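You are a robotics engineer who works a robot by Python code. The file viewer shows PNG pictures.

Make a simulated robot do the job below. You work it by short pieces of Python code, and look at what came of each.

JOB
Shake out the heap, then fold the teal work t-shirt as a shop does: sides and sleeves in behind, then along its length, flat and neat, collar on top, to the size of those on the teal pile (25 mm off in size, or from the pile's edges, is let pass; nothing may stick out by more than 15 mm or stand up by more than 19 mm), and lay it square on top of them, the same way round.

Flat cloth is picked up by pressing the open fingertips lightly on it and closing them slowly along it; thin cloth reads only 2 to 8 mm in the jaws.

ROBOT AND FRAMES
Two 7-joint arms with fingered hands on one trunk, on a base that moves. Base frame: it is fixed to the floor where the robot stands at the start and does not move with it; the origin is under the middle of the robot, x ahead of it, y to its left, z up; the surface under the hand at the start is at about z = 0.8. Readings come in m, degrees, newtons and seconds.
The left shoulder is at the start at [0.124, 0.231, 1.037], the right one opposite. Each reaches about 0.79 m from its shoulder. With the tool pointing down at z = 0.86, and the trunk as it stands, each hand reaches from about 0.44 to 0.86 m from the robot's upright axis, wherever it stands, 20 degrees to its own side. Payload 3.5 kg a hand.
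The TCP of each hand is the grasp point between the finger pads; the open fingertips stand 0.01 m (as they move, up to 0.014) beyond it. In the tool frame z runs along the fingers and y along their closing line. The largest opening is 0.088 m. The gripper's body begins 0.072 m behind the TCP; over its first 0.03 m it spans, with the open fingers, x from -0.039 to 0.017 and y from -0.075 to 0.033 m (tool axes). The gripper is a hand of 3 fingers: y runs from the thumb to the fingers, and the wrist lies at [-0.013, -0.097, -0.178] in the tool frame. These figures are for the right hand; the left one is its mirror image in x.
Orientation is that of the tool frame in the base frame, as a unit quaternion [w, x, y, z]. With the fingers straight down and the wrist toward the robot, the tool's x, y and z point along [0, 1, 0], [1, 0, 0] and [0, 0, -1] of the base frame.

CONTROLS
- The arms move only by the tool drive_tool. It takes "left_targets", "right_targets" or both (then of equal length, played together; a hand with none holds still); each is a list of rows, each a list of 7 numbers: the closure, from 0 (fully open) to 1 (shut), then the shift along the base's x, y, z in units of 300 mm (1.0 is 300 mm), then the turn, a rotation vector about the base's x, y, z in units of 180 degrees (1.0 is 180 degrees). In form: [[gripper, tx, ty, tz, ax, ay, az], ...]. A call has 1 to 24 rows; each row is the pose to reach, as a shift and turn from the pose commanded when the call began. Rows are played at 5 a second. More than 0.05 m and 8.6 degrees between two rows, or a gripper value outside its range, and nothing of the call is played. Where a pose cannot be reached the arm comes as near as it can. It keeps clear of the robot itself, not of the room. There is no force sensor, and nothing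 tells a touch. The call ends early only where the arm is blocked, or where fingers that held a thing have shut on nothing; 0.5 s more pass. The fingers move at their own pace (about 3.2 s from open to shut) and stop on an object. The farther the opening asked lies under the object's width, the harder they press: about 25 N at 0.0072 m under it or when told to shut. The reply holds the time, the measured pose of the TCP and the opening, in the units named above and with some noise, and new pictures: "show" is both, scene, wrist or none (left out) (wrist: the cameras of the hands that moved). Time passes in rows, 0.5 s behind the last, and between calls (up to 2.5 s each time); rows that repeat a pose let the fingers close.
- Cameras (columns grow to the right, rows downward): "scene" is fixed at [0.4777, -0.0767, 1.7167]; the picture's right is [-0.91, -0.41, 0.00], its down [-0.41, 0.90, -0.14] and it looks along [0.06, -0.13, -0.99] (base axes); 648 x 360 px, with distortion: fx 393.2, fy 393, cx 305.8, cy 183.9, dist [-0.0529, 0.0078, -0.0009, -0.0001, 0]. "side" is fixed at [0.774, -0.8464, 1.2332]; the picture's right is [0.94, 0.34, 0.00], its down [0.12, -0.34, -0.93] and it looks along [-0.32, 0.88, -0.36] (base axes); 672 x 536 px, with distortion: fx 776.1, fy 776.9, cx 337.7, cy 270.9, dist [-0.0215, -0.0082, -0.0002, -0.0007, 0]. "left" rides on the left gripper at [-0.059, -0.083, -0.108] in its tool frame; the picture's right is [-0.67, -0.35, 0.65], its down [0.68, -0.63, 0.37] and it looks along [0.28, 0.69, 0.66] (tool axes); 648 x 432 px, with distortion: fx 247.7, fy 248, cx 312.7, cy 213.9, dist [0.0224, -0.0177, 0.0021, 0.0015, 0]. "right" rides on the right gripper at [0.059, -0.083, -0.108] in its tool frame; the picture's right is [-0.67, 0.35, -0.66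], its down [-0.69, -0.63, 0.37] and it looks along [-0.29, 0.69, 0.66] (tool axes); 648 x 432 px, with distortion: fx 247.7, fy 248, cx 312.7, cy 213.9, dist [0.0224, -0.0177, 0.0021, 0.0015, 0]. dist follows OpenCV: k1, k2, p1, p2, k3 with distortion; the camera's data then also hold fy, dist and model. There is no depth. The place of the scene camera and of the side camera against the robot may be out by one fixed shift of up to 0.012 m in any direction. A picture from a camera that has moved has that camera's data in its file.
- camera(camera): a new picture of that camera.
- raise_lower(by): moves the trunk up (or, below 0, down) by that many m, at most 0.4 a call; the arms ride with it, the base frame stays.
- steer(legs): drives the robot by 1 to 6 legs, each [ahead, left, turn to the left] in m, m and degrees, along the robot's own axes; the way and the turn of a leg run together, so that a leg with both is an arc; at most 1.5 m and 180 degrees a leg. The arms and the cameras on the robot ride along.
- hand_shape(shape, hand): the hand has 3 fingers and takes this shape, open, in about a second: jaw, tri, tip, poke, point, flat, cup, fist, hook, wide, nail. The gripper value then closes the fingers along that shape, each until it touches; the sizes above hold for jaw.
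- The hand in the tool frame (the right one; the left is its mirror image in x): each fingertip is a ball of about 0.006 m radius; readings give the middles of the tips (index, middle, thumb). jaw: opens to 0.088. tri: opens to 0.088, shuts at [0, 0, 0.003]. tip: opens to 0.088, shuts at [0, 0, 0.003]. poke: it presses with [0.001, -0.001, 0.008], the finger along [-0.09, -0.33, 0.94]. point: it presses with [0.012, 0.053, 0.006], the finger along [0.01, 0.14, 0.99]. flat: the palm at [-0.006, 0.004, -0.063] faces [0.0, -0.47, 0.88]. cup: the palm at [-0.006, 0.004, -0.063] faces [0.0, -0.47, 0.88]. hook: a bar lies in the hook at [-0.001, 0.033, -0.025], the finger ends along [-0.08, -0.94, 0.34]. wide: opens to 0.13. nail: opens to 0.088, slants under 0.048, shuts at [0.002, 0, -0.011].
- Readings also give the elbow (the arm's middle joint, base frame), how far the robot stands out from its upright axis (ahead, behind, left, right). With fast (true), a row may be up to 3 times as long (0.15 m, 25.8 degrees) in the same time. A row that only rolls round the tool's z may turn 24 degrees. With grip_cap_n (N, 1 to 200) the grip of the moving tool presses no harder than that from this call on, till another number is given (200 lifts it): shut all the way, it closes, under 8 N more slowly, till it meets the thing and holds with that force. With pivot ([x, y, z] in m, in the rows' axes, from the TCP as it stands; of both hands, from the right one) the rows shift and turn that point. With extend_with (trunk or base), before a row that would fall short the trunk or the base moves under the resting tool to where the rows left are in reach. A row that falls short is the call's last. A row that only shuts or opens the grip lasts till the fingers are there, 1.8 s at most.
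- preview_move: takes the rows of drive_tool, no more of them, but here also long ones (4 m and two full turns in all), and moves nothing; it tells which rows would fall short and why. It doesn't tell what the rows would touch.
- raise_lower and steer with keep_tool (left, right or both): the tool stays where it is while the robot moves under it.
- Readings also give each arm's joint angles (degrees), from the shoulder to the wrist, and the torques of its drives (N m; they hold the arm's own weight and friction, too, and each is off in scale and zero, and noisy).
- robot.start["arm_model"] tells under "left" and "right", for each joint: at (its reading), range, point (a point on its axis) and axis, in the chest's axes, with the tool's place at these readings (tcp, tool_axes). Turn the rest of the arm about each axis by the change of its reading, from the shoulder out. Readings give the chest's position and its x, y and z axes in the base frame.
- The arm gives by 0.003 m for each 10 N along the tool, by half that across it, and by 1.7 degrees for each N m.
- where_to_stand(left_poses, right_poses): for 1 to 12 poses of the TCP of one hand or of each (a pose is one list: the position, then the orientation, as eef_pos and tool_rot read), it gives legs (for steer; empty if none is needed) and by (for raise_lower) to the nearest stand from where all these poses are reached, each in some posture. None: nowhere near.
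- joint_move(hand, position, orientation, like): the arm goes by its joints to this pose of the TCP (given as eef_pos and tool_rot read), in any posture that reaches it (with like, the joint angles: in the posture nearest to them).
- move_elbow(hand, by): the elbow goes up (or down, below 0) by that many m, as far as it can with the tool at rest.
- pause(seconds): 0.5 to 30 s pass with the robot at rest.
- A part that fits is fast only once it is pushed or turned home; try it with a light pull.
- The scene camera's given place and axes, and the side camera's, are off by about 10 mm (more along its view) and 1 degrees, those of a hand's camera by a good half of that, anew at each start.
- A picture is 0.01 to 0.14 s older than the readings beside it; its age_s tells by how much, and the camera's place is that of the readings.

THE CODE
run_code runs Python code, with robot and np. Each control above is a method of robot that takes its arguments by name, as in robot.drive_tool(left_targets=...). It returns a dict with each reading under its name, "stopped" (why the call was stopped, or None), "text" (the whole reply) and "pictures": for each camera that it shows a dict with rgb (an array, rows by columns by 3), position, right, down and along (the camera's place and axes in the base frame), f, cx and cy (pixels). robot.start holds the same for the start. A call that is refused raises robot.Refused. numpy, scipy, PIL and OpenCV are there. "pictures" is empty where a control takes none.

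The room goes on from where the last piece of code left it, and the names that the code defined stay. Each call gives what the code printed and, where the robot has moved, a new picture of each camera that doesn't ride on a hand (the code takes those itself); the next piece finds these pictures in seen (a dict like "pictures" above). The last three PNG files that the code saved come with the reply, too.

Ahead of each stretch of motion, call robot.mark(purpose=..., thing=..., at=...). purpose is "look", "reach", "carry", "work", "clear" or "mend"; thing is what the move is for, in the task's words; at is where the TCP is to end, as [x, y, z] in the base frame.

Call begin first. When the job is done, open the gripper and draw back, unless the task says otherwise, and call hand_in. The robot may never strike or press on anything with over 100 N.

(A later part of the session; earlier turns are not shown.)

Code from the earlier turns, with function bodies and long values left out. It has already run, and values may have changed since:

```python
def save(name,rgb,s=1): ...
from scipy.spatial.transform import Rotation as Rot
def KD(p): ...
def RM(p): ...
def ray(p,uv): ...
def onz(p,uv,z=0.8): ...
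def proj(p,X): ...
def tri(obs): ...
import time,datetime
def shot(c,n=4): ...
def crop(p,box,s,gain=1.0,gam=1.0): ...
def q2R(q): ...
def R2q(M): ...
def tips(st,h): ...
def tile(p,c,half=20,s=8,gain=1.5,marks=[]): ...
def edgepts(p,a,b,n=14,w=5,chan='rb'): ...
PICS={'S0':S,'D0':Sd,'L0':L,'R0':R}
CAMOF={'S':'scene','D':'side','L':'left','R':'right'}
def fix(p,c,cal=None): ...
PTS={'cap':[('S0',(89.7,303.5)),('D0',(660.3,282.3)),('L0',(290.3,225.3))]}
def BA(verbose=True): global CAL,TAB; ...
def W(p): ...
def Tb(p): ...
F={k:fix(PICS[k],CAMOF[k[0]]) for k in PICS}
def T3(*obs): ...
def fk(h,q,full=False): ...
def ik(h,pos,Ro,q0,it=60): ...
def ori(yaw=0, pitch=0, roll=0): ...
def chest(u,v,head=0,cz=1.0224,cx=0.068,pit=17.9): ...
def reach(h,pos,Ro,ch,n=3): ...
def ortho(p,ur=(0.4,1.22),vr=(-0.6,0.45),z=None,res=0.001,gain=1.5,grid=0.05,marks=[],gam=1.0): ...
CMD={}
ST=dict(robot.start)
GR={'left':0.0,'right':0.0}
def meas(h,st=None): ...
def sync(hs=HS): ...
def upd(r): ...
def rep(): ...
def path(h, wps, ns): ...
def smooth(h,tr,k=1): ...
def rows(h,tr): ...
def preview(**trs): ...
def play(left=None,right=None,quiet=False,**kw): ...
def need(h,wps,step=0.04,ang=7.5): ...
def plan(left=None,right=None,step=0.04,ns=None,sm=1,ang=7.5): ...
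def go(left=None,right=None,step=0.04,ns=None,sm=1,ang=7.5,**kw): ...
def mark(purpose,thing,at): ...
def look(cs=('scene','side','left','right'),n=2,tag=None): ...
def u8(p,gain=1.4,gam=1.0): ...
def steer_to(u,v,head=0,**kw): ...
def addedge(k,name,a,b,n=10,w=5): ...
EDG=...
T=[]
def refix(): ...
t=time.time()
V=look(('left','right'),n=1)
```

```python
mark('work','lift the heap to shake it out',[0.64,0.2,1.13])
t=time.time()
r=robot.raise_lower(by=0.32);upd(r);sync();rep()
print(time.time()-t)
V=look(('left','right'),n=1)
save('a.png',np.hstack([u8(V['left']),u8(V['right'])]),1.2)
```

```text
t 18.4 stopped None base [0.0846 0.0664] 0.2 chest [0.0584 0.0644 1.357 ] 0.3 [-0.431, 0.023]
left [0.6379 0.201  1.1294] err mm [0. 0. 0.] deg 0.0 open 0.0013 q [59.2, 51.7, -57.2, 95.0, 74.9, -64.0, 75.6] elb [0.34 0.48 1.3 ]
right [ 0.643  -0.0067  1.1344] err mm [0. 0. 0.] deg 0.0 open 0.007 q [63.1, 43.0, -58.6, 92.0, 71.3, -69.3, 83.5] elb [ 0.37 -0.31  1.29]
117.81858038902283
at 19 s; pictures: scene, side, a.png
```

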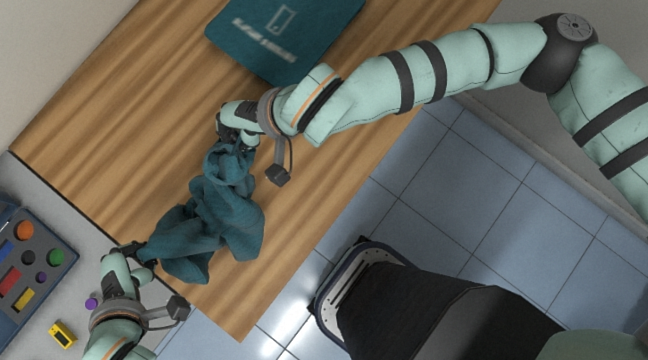

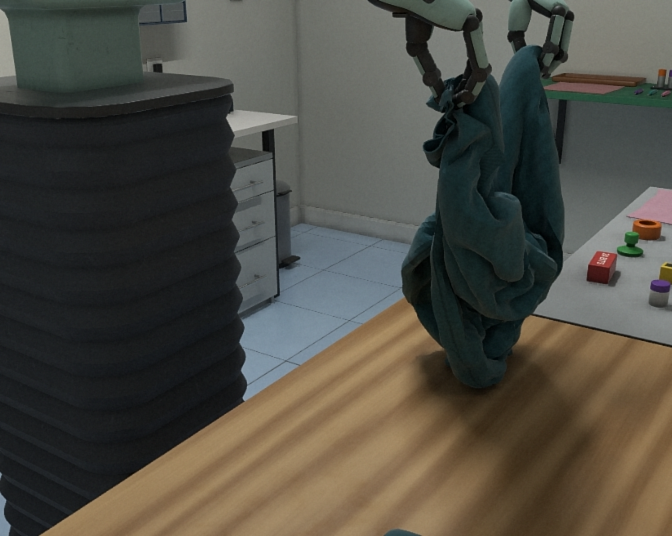

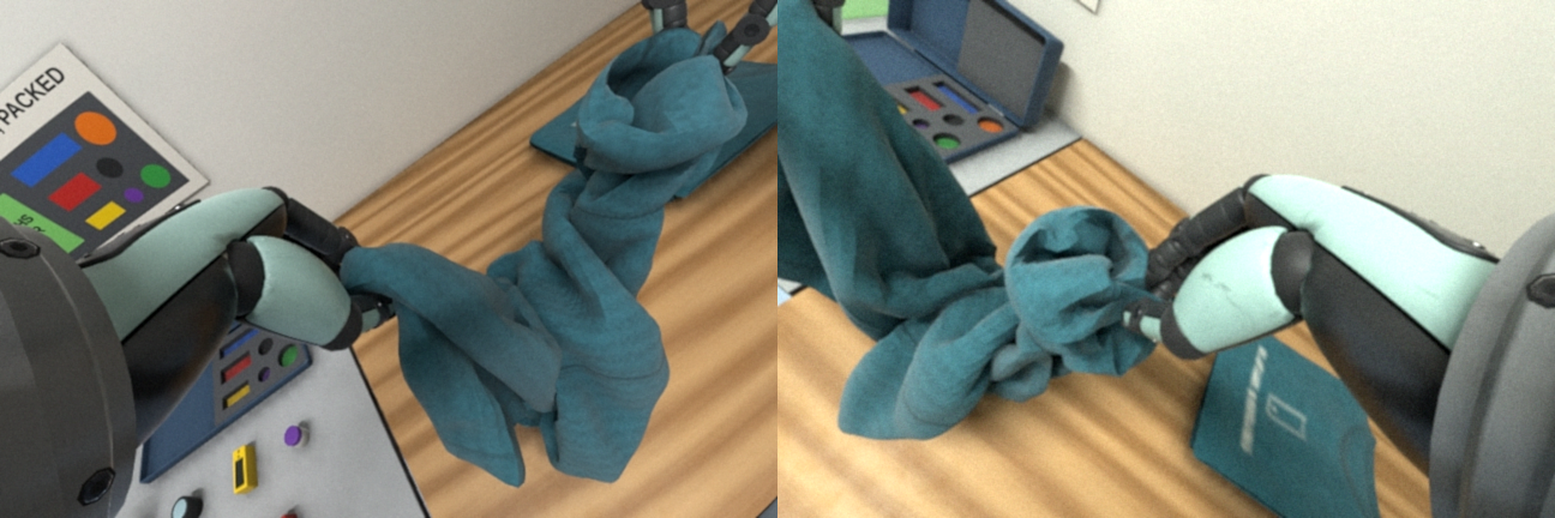

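```python
V=look(tag='4',n=3)
save('a.png',np.hstack([crop(V['side'],(390,20,590,400),3,2.6),crop(V['scene'],(110,110,300,300),6,2.2)]))
save('b.png',crop(V['left'],(270,0,648,420),3,1.7))
save('c.png',crop(V['right'],(0,0,540,432),2.6,1.7))
```

```text
at 20 s; pictures: a.png, b.png, c.png
```

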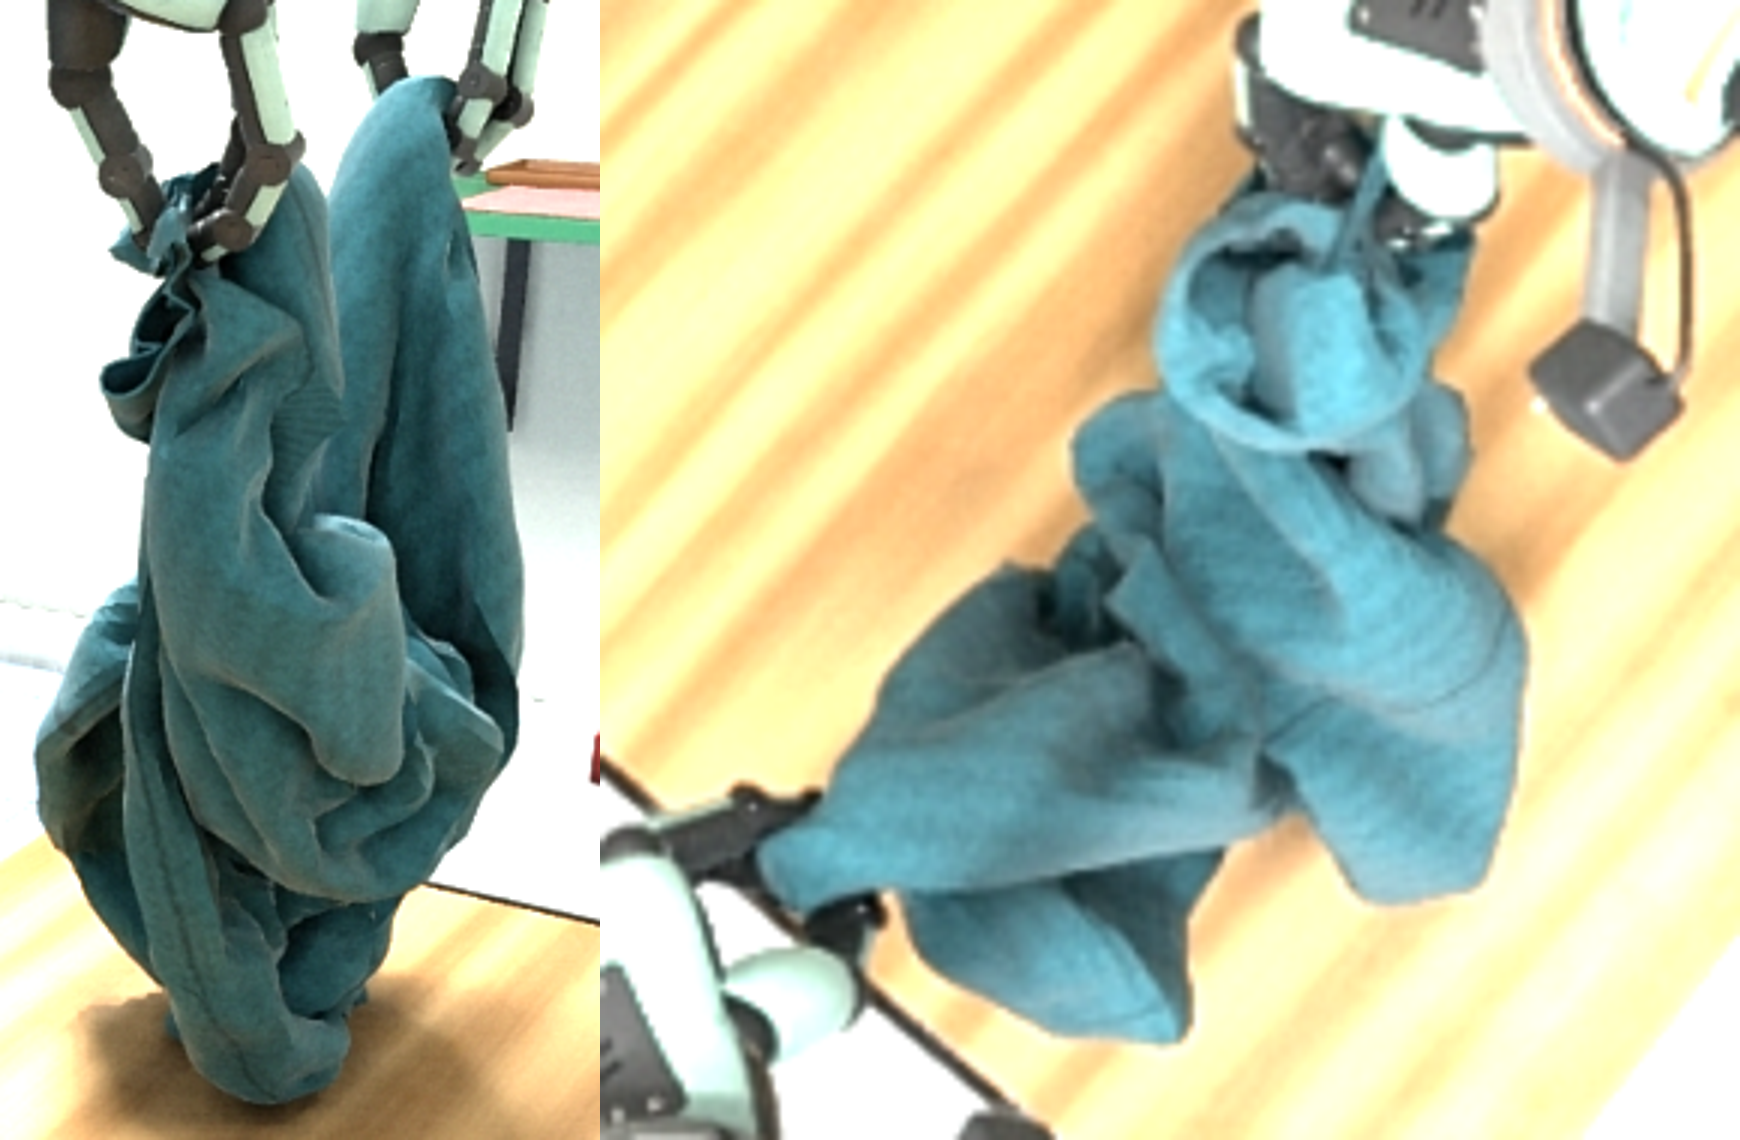

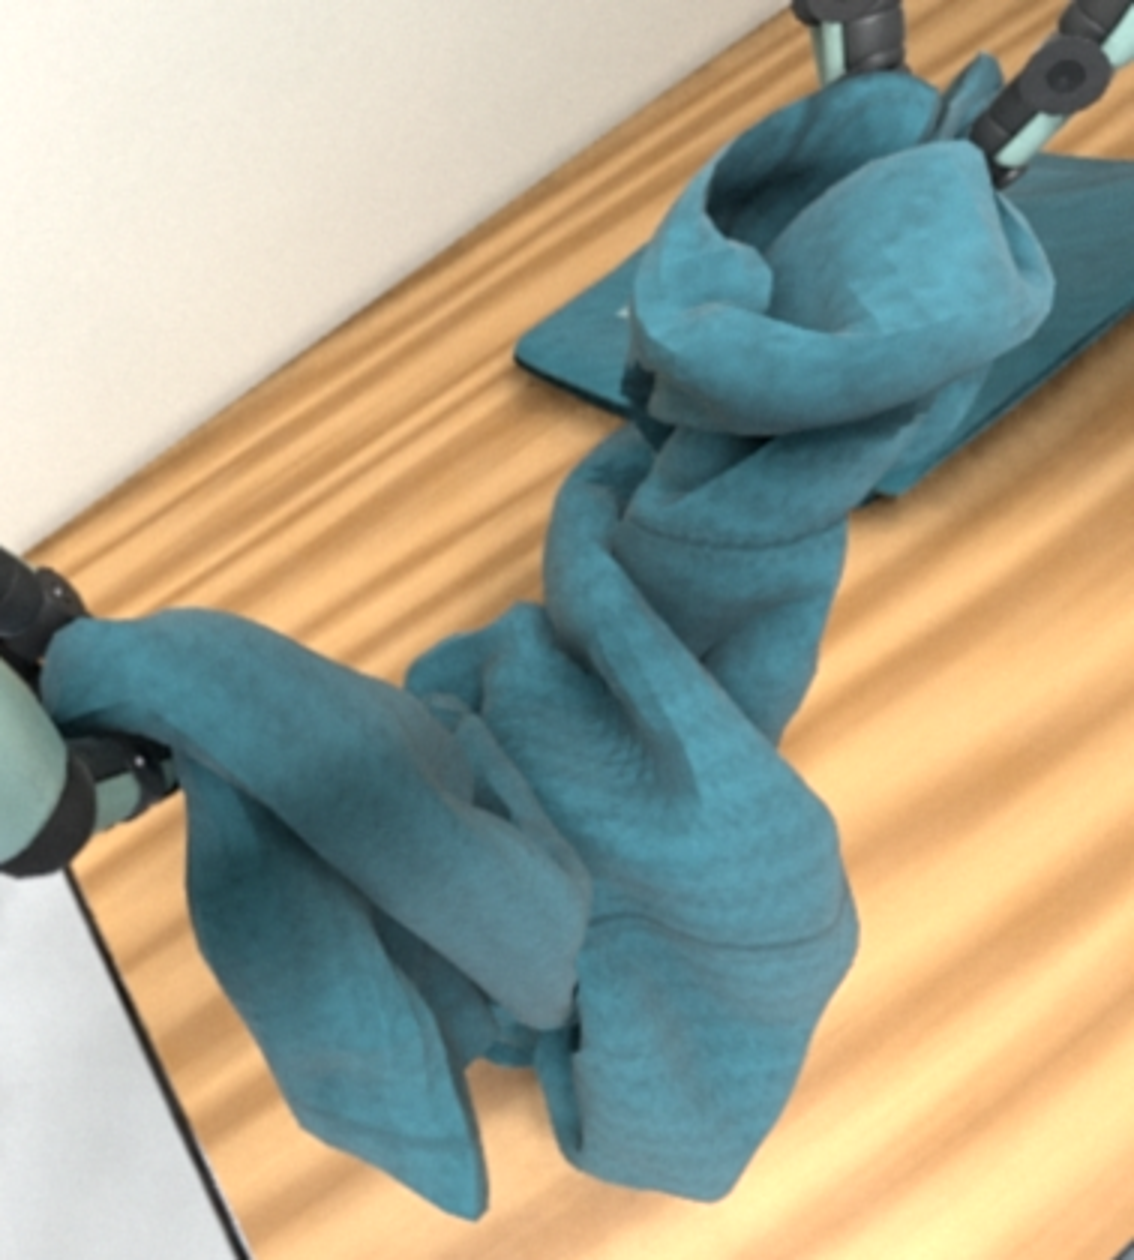

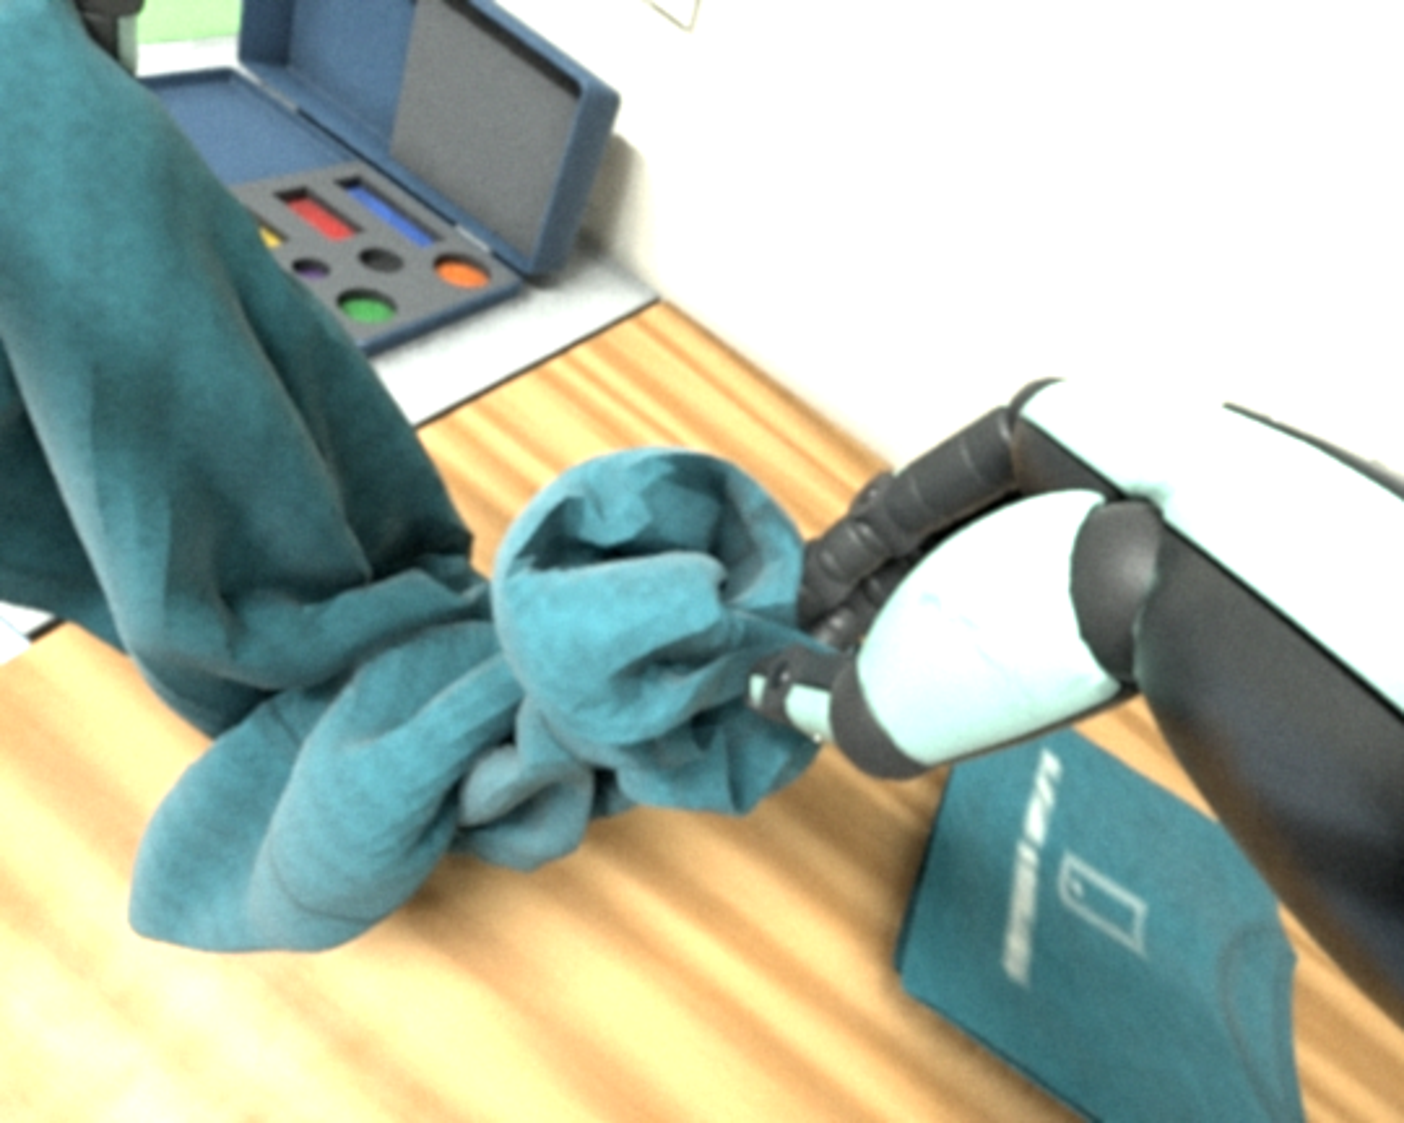

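```python
mark('work','shake out the heap',[0.66,0.27,1.33])
pl=plan(left=[([0.66,0.27,1.33],ori(-10,25,-25),1)],right=[([0.66,-0.16,1.33],ori(10,25,25),1)],step=0.035)
preview(**pl)
t=time.time()
play(**pl);print(time.time()-t)
V=look(('left','right'),n=1)
save('a.png',np.hstack([u8(V['left']),u8(V['right'])]),1.2)
```

```text
every row is in reach
left fingertips at the last pose, as now bent (base frame): [[0.71, 0.095, 1.335], [0.708, 0.112, 1.328], [0.704, 0.105, 1.332]]
right fingertips at the last pose, as now bent (base frame): [[0.609, -0.307, 1.334], [0.612, -0.319, 1.33], [0.596, -0.314, 1.327]]
t 22.3 stopped None base [0.0846 0.0664] 0.2 chest [0.0571 0.0639 1.3571] 0.2 [-0.431, 0.023]
left [0.6576 0.2696 1.3313] err mm [-2.4 -0.4  1.3] deg 0.3 open 0.0013 q [59.8, 69.3, -40.3, 100.4, 87.0, -47.3, 52.2] elb [0.29 0.54 1.36]
right [ 0.6574 -0.1607  1.3311] err mm [-2.6 -0.7  1.1] deg 0.4 open 0.0068 q [57.6, 71.7, -38.3, 99.7, 90.8, -46.9, 47.9] elb [ 0.28 -0.42  1.36]
59.020397901535034
at 23 s; pictures: scene, side, a.png
```

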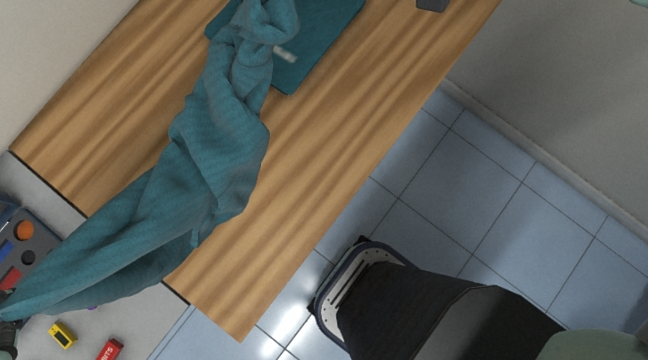

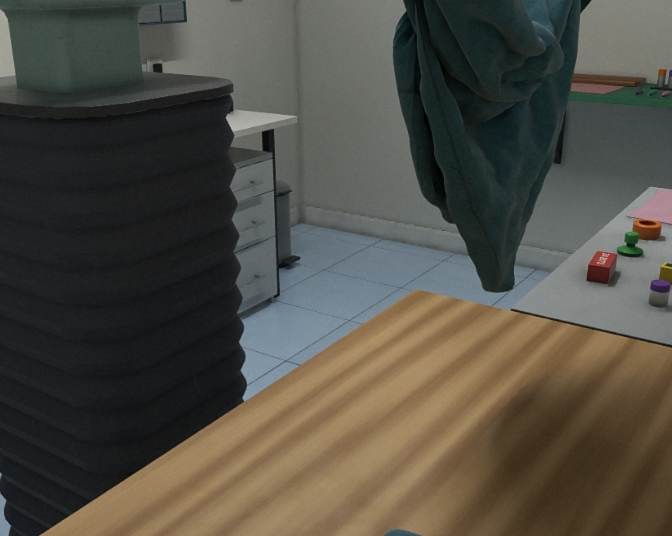

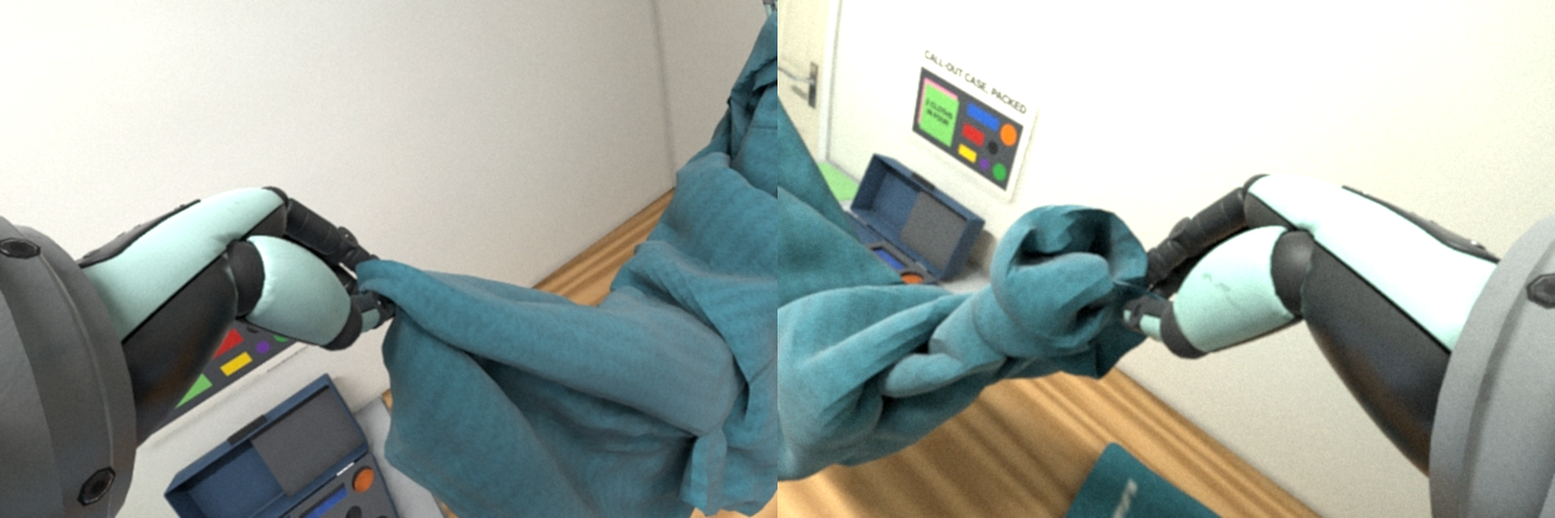

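```python
V=look(tag='5',n=3)
save('a.png',crop(V['side'],(370,0,620,310),3.6,2.8))
save('b.png',crop(V['scene'],(0,0,330,340),3.4,2.0))
save('c.png',np.hstack([crop(V['left'],(280,0,648,432),2.2,1.7),crop(V['right'],(0,0,368,432),2.2,1.5)]))
```

```text
at 25 s; pictures: a.png, b.png, c.png
```

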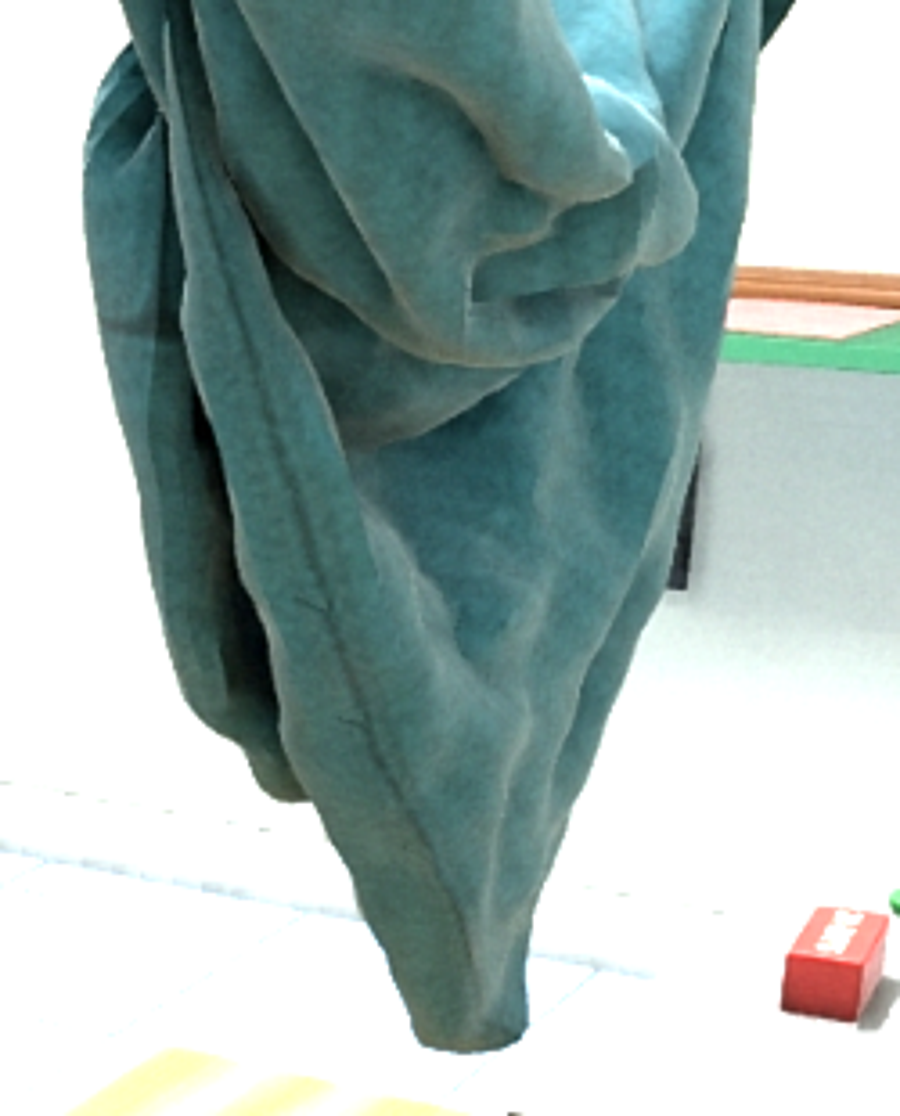

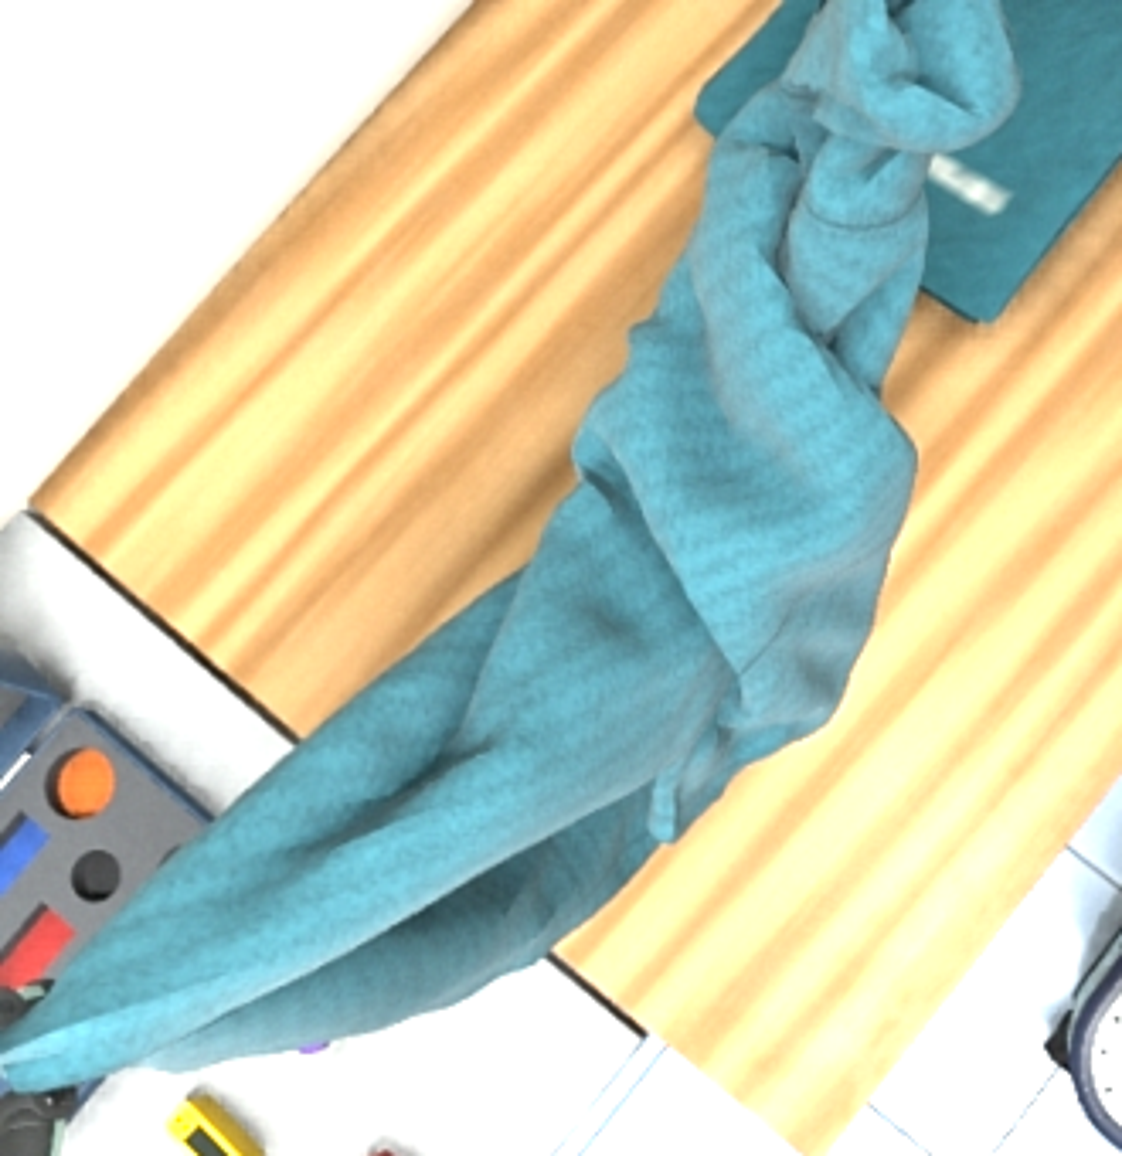

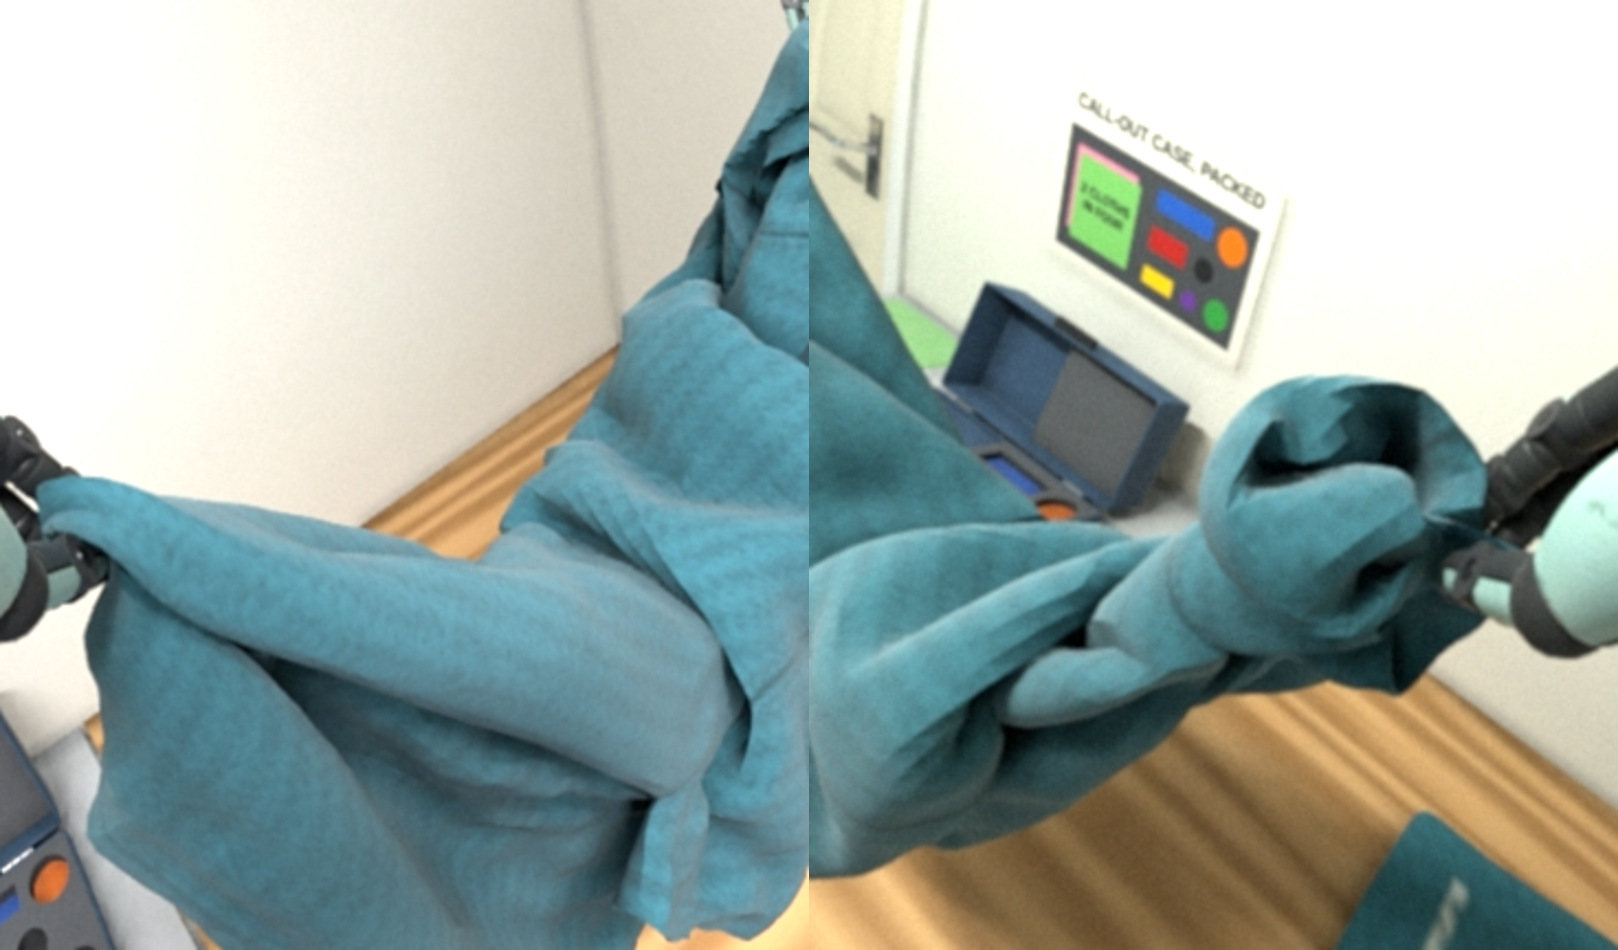

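```python
def seq(h,lst): return [(np.array(CMD[h][0])+np.array(d,float),CMD[h][1] if Rm is None else Rm,GR[h]) for d,Rm in lst]
def shake(h,s,n=3,amp=0.14,sp=0.02):
    out=[]
    for i in range(n):
        e=s*sp*(i+1)/n
        out+=[((0.0,e-s*0.03,amp),None),((0.0,e-s*0.03,amp),None),((0,e,0),None),((0,e,0),None)]
    return seq(h,out)
mark('work','shake out the heap',[0.66,0.29,1.33])
pl=dict(left=shake('left',1,amp=0.135),right=shake('right',-1,amp=0.135))
preview(**pl)
t=time.time()
play(**pl,fast=True);print(time.time()-t)
V=look(tag='6',n=2)
save('a.png',np.hstack([u8(V['left']),u8(V['right'])]),1.2)
save('b.png',np.hstack([crop(V['side'],(350,0,650,400),2.4,2.8),crop(V['scene'],(0,0,330,360),960/360,2.0)]))
```

```text
every row is in reach
left fingertips at the last pose, as now bent (base frame): [[0.714, 0.114, 1.335], [0.713, 0.132, 1.328], [0.709, 0.125, 1.332]]
right fingertips at the last pose, as now bent (base frame): [[0.605, -0.327, 1.334], [0.608, -0.339, 1.33], [0.591, -0.332, 1.327]]
t 28.3 stopped None base [0.0846 0.0664] 0.2 chest [0.0576 0.064  1.3573] 0.3 [-0.431, 0.023]
left [0.6591 0.2898 1.332 ] err mm [-0.9 -0.2  2. ] deg 0.2 open 0.0 q [58.4, 71.0, -39.0, 98.8, 91.5, -46.5, 46.9] elb [0.28 0.55 1.36]
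right [ 0.6585 -0.1801  1.3312] err mm [-1.5 -0.1  1.2] deg 0.2 open 0.0068 q [55.9, 73.3, -36.9, 98.0, 95.3, -45.9, 42.4] elb [ 0.28 -0.43  1.36]
63.58963227272034
at 30 s; pictures: scene, side, a.png, b.png
```

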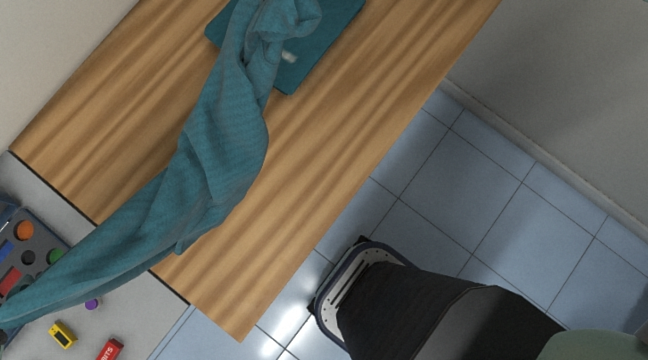

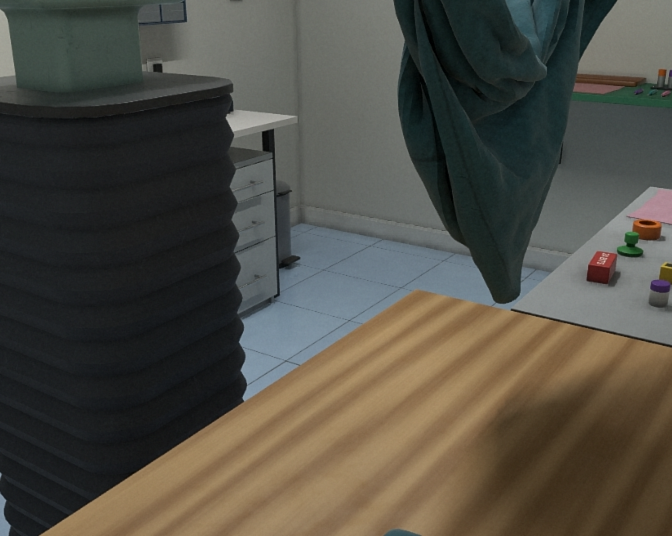

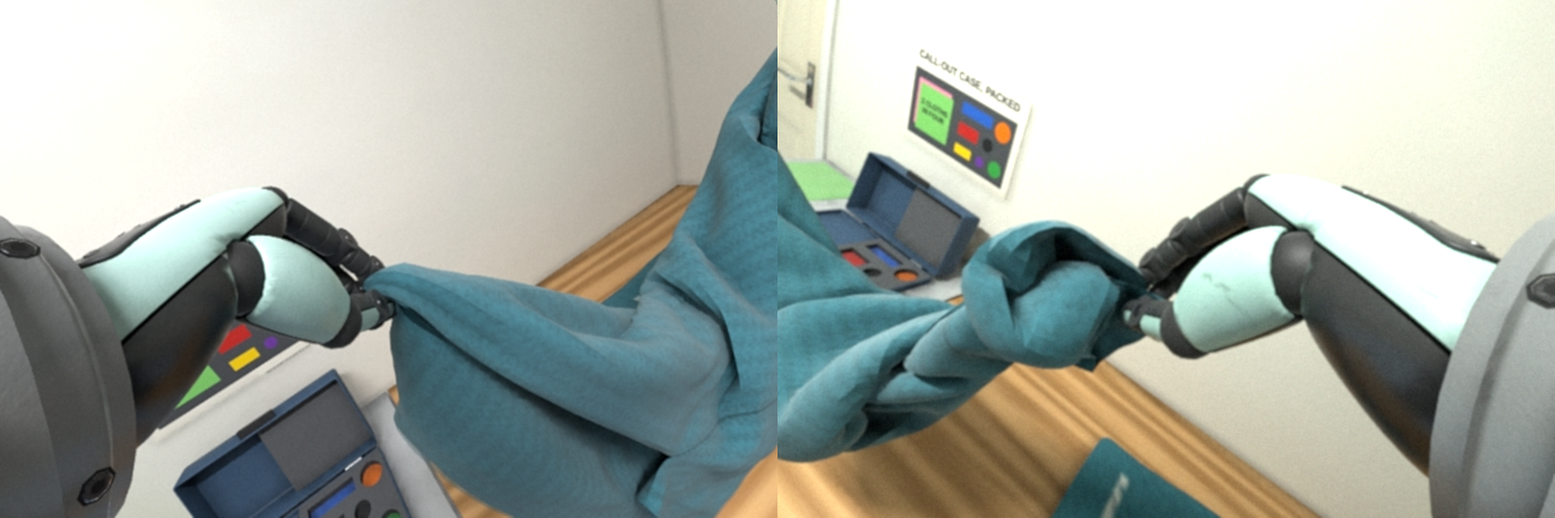

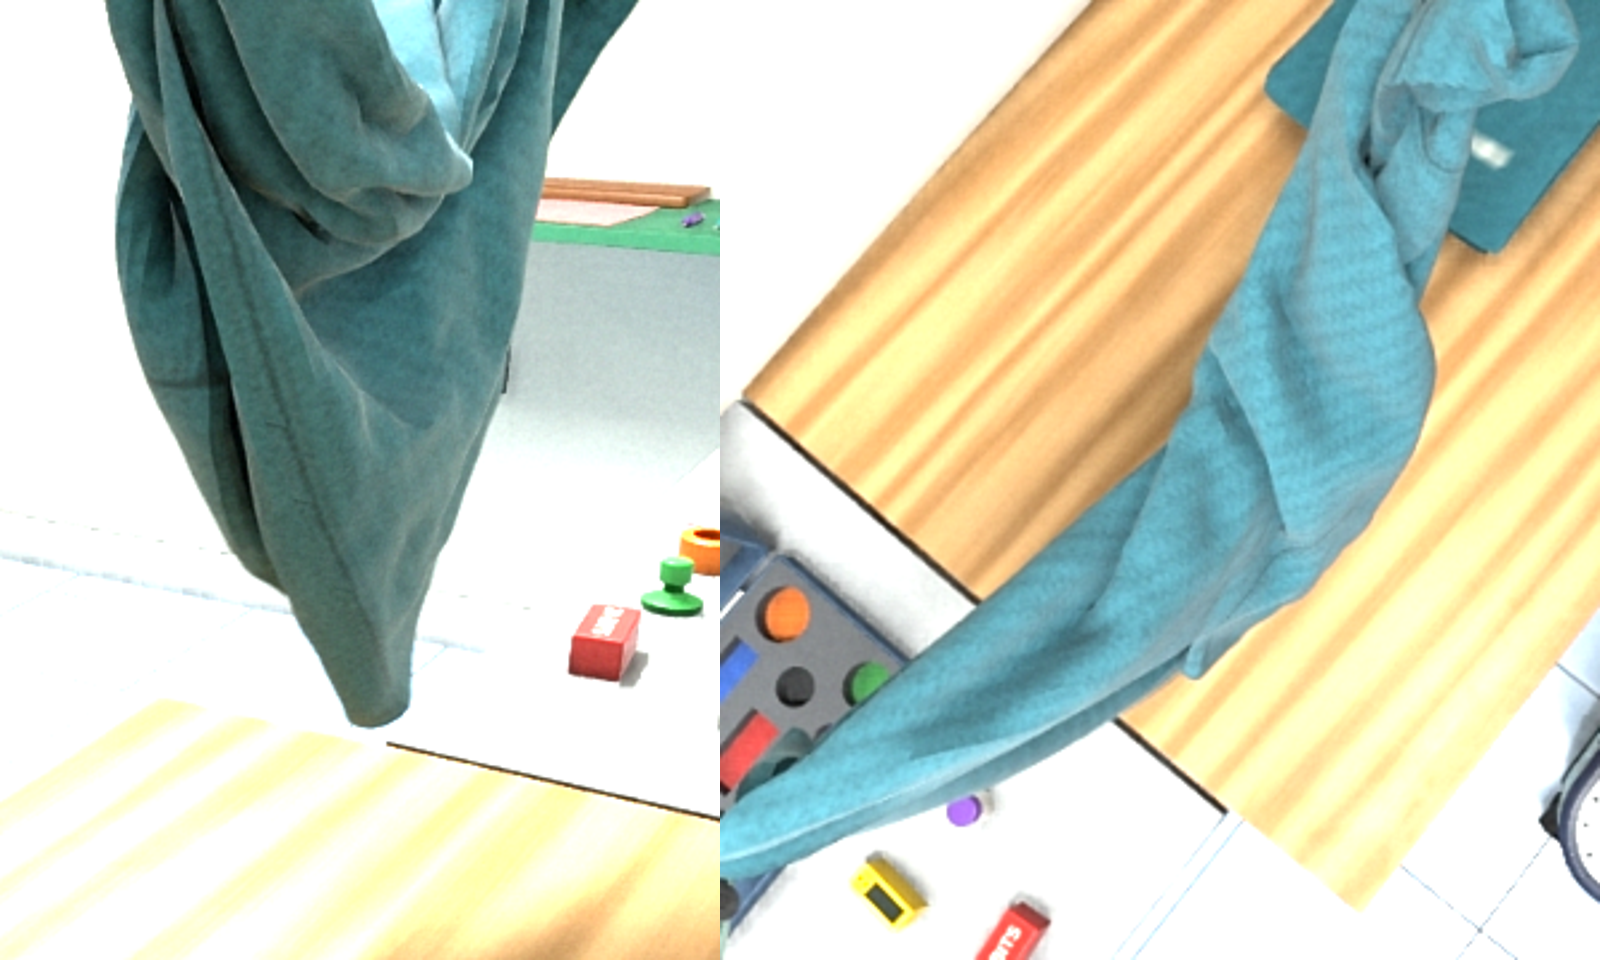

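```python
mark('work','shake out the heap: let it hang from one hand',[0.72,0.12,1.5])
pl=plan(left=[([0.72,0.12,1.50],ori(-20,40,-15),1),(None,None,1),(None,None,1)],
        right=[([0.66,-0.10,1.18],ori(35,25,15),1),([0.66,-0.105,1.17],None,0.45),([0.55,-0.25,1.12],ori(35,20,0),0)],ns=[8,6,6],sm=0)
preview(**pl)
t=time.time()
play(**pl);print(time.time()-t)
V=look(tag='7',n=2)
save('a.png',np.hstack([u8(V['left']),u8(V['right'])]),1.2)
save('b.png',np.hstack([crop(V['side'],(350,0,672,440),960/440,2.8),crop(V['scene'],(0,0,330,360),960/360,2.0)]))
```

```text
every row is in reach
left fingertips at the last pose, as now bent (base frame): [[0.731, -0.065, 1.506], [0.732, -0.048, 1.499], [0.726, -0.055, 1.502]]
right fingertips at the last pose, as now bent (base frame): [[0.48, -0.366, 1.121], [0.486, -0.377, 1.122], [0.468, -0.377, 1.118]]
t 34.7 stopped None base [0.0846 0.0664] 0.2 chest [0.057  0.0627 1.3573] 0.2 [-0.431, 0.023]
left [0.7171 0.1201 1.5023] err mm [-2.9  0.1  2.3] deg 0.3 open 0.0 q [88.1, 45.1, -43.6, 78.0, 77.0, -54.2, 49.7] elb [0.39 0.41 1.42]
right [ 0.548  -0.2508  1.1213] err mm [-2.  -0.8  1.3] deg 0.3 open 0.0812 q [18.5, 81.0, -31.2, 110.5, 92.8, -27.2, -2.8] elb [ 0.17 -0.47  1.31]
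90.09783935546875
Traceback (most recent call last):
  File "code20", line 10, in <module>
    save('b.png',np.hstack([crop(V['side'],(350,0,672,440),960/440,2.8),crop(V['scene'],(0,0,330,360),960/360,2.0)]))
                 ~~~~~~~~~^^^^^^^^^^^^^^^^^^^^^^^^^^^^^^^^^^^^^^^^^^^^^^^^^^^^^^^^^^^^^^^^^^^^^^^^^^^^^^^^^^^^^^^^^^
ValueError: all the input array dimensions except for the concatenation axis must match exactly, but along dimension 0, the array at index 0 has size 959 and the array at index 1 has size 960
at 36 s; pictures: scene, side, a.png
```

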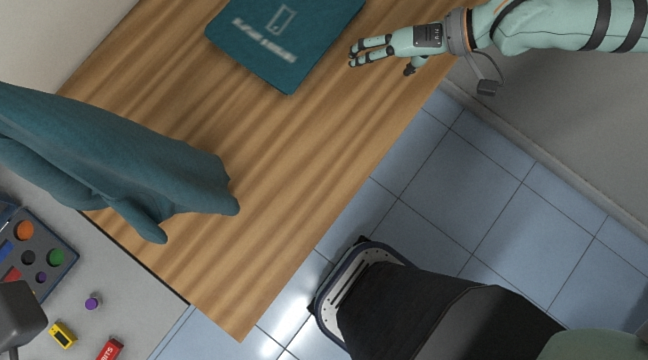

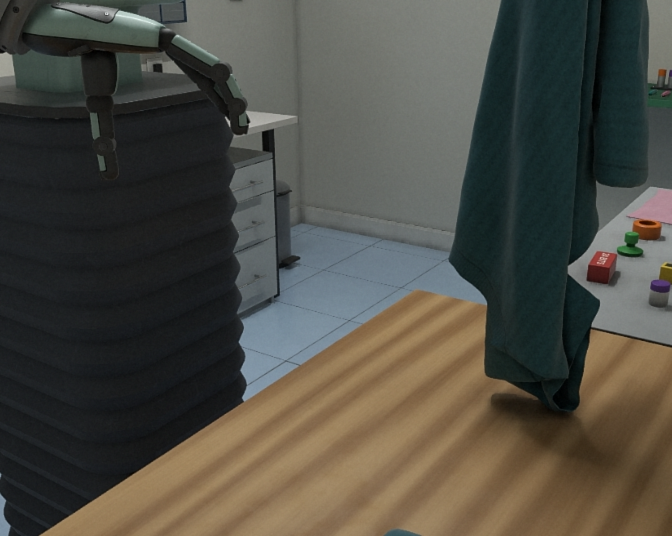

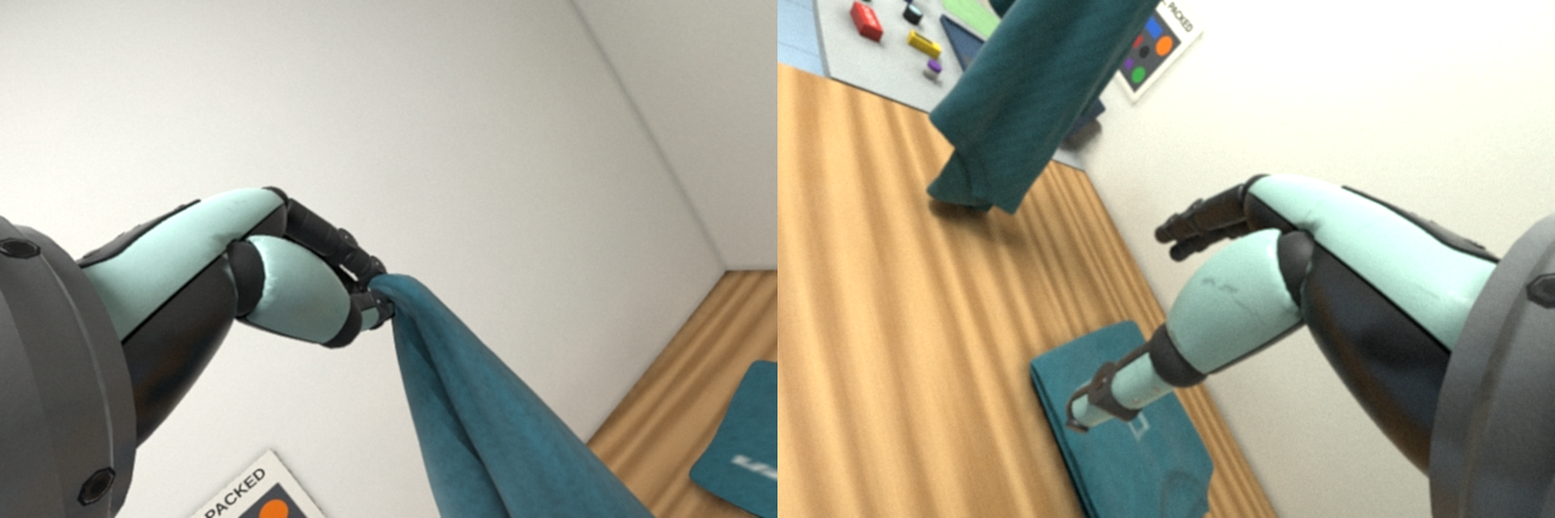

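```python
def hs(*ims):
    H=max(i.shape[0] for i in ims);return np.hstack([np.pad(i,((0,H-i.shape[0]),(0,0),(0,0))) for i in ims])
def vs(*ims):
    H=max(i.shape[1] for i in ims);return np.vstack([np.pad(i,((0,0),(0,H-i.shape[1]),(0,0))) for i in ims])
V=look(tag='7',n=5)
save('a.png',crop(V['side'],(420,0,672,440),3,3.4))
save('b.png',crop(V['scene'],(0,70,260,260),5,2.2))
save('c.png',crop(V['right'],(100,0,330,200),5,2.3))
```

```text
at 41 s; pictures: a.png, b.png, c.png
```

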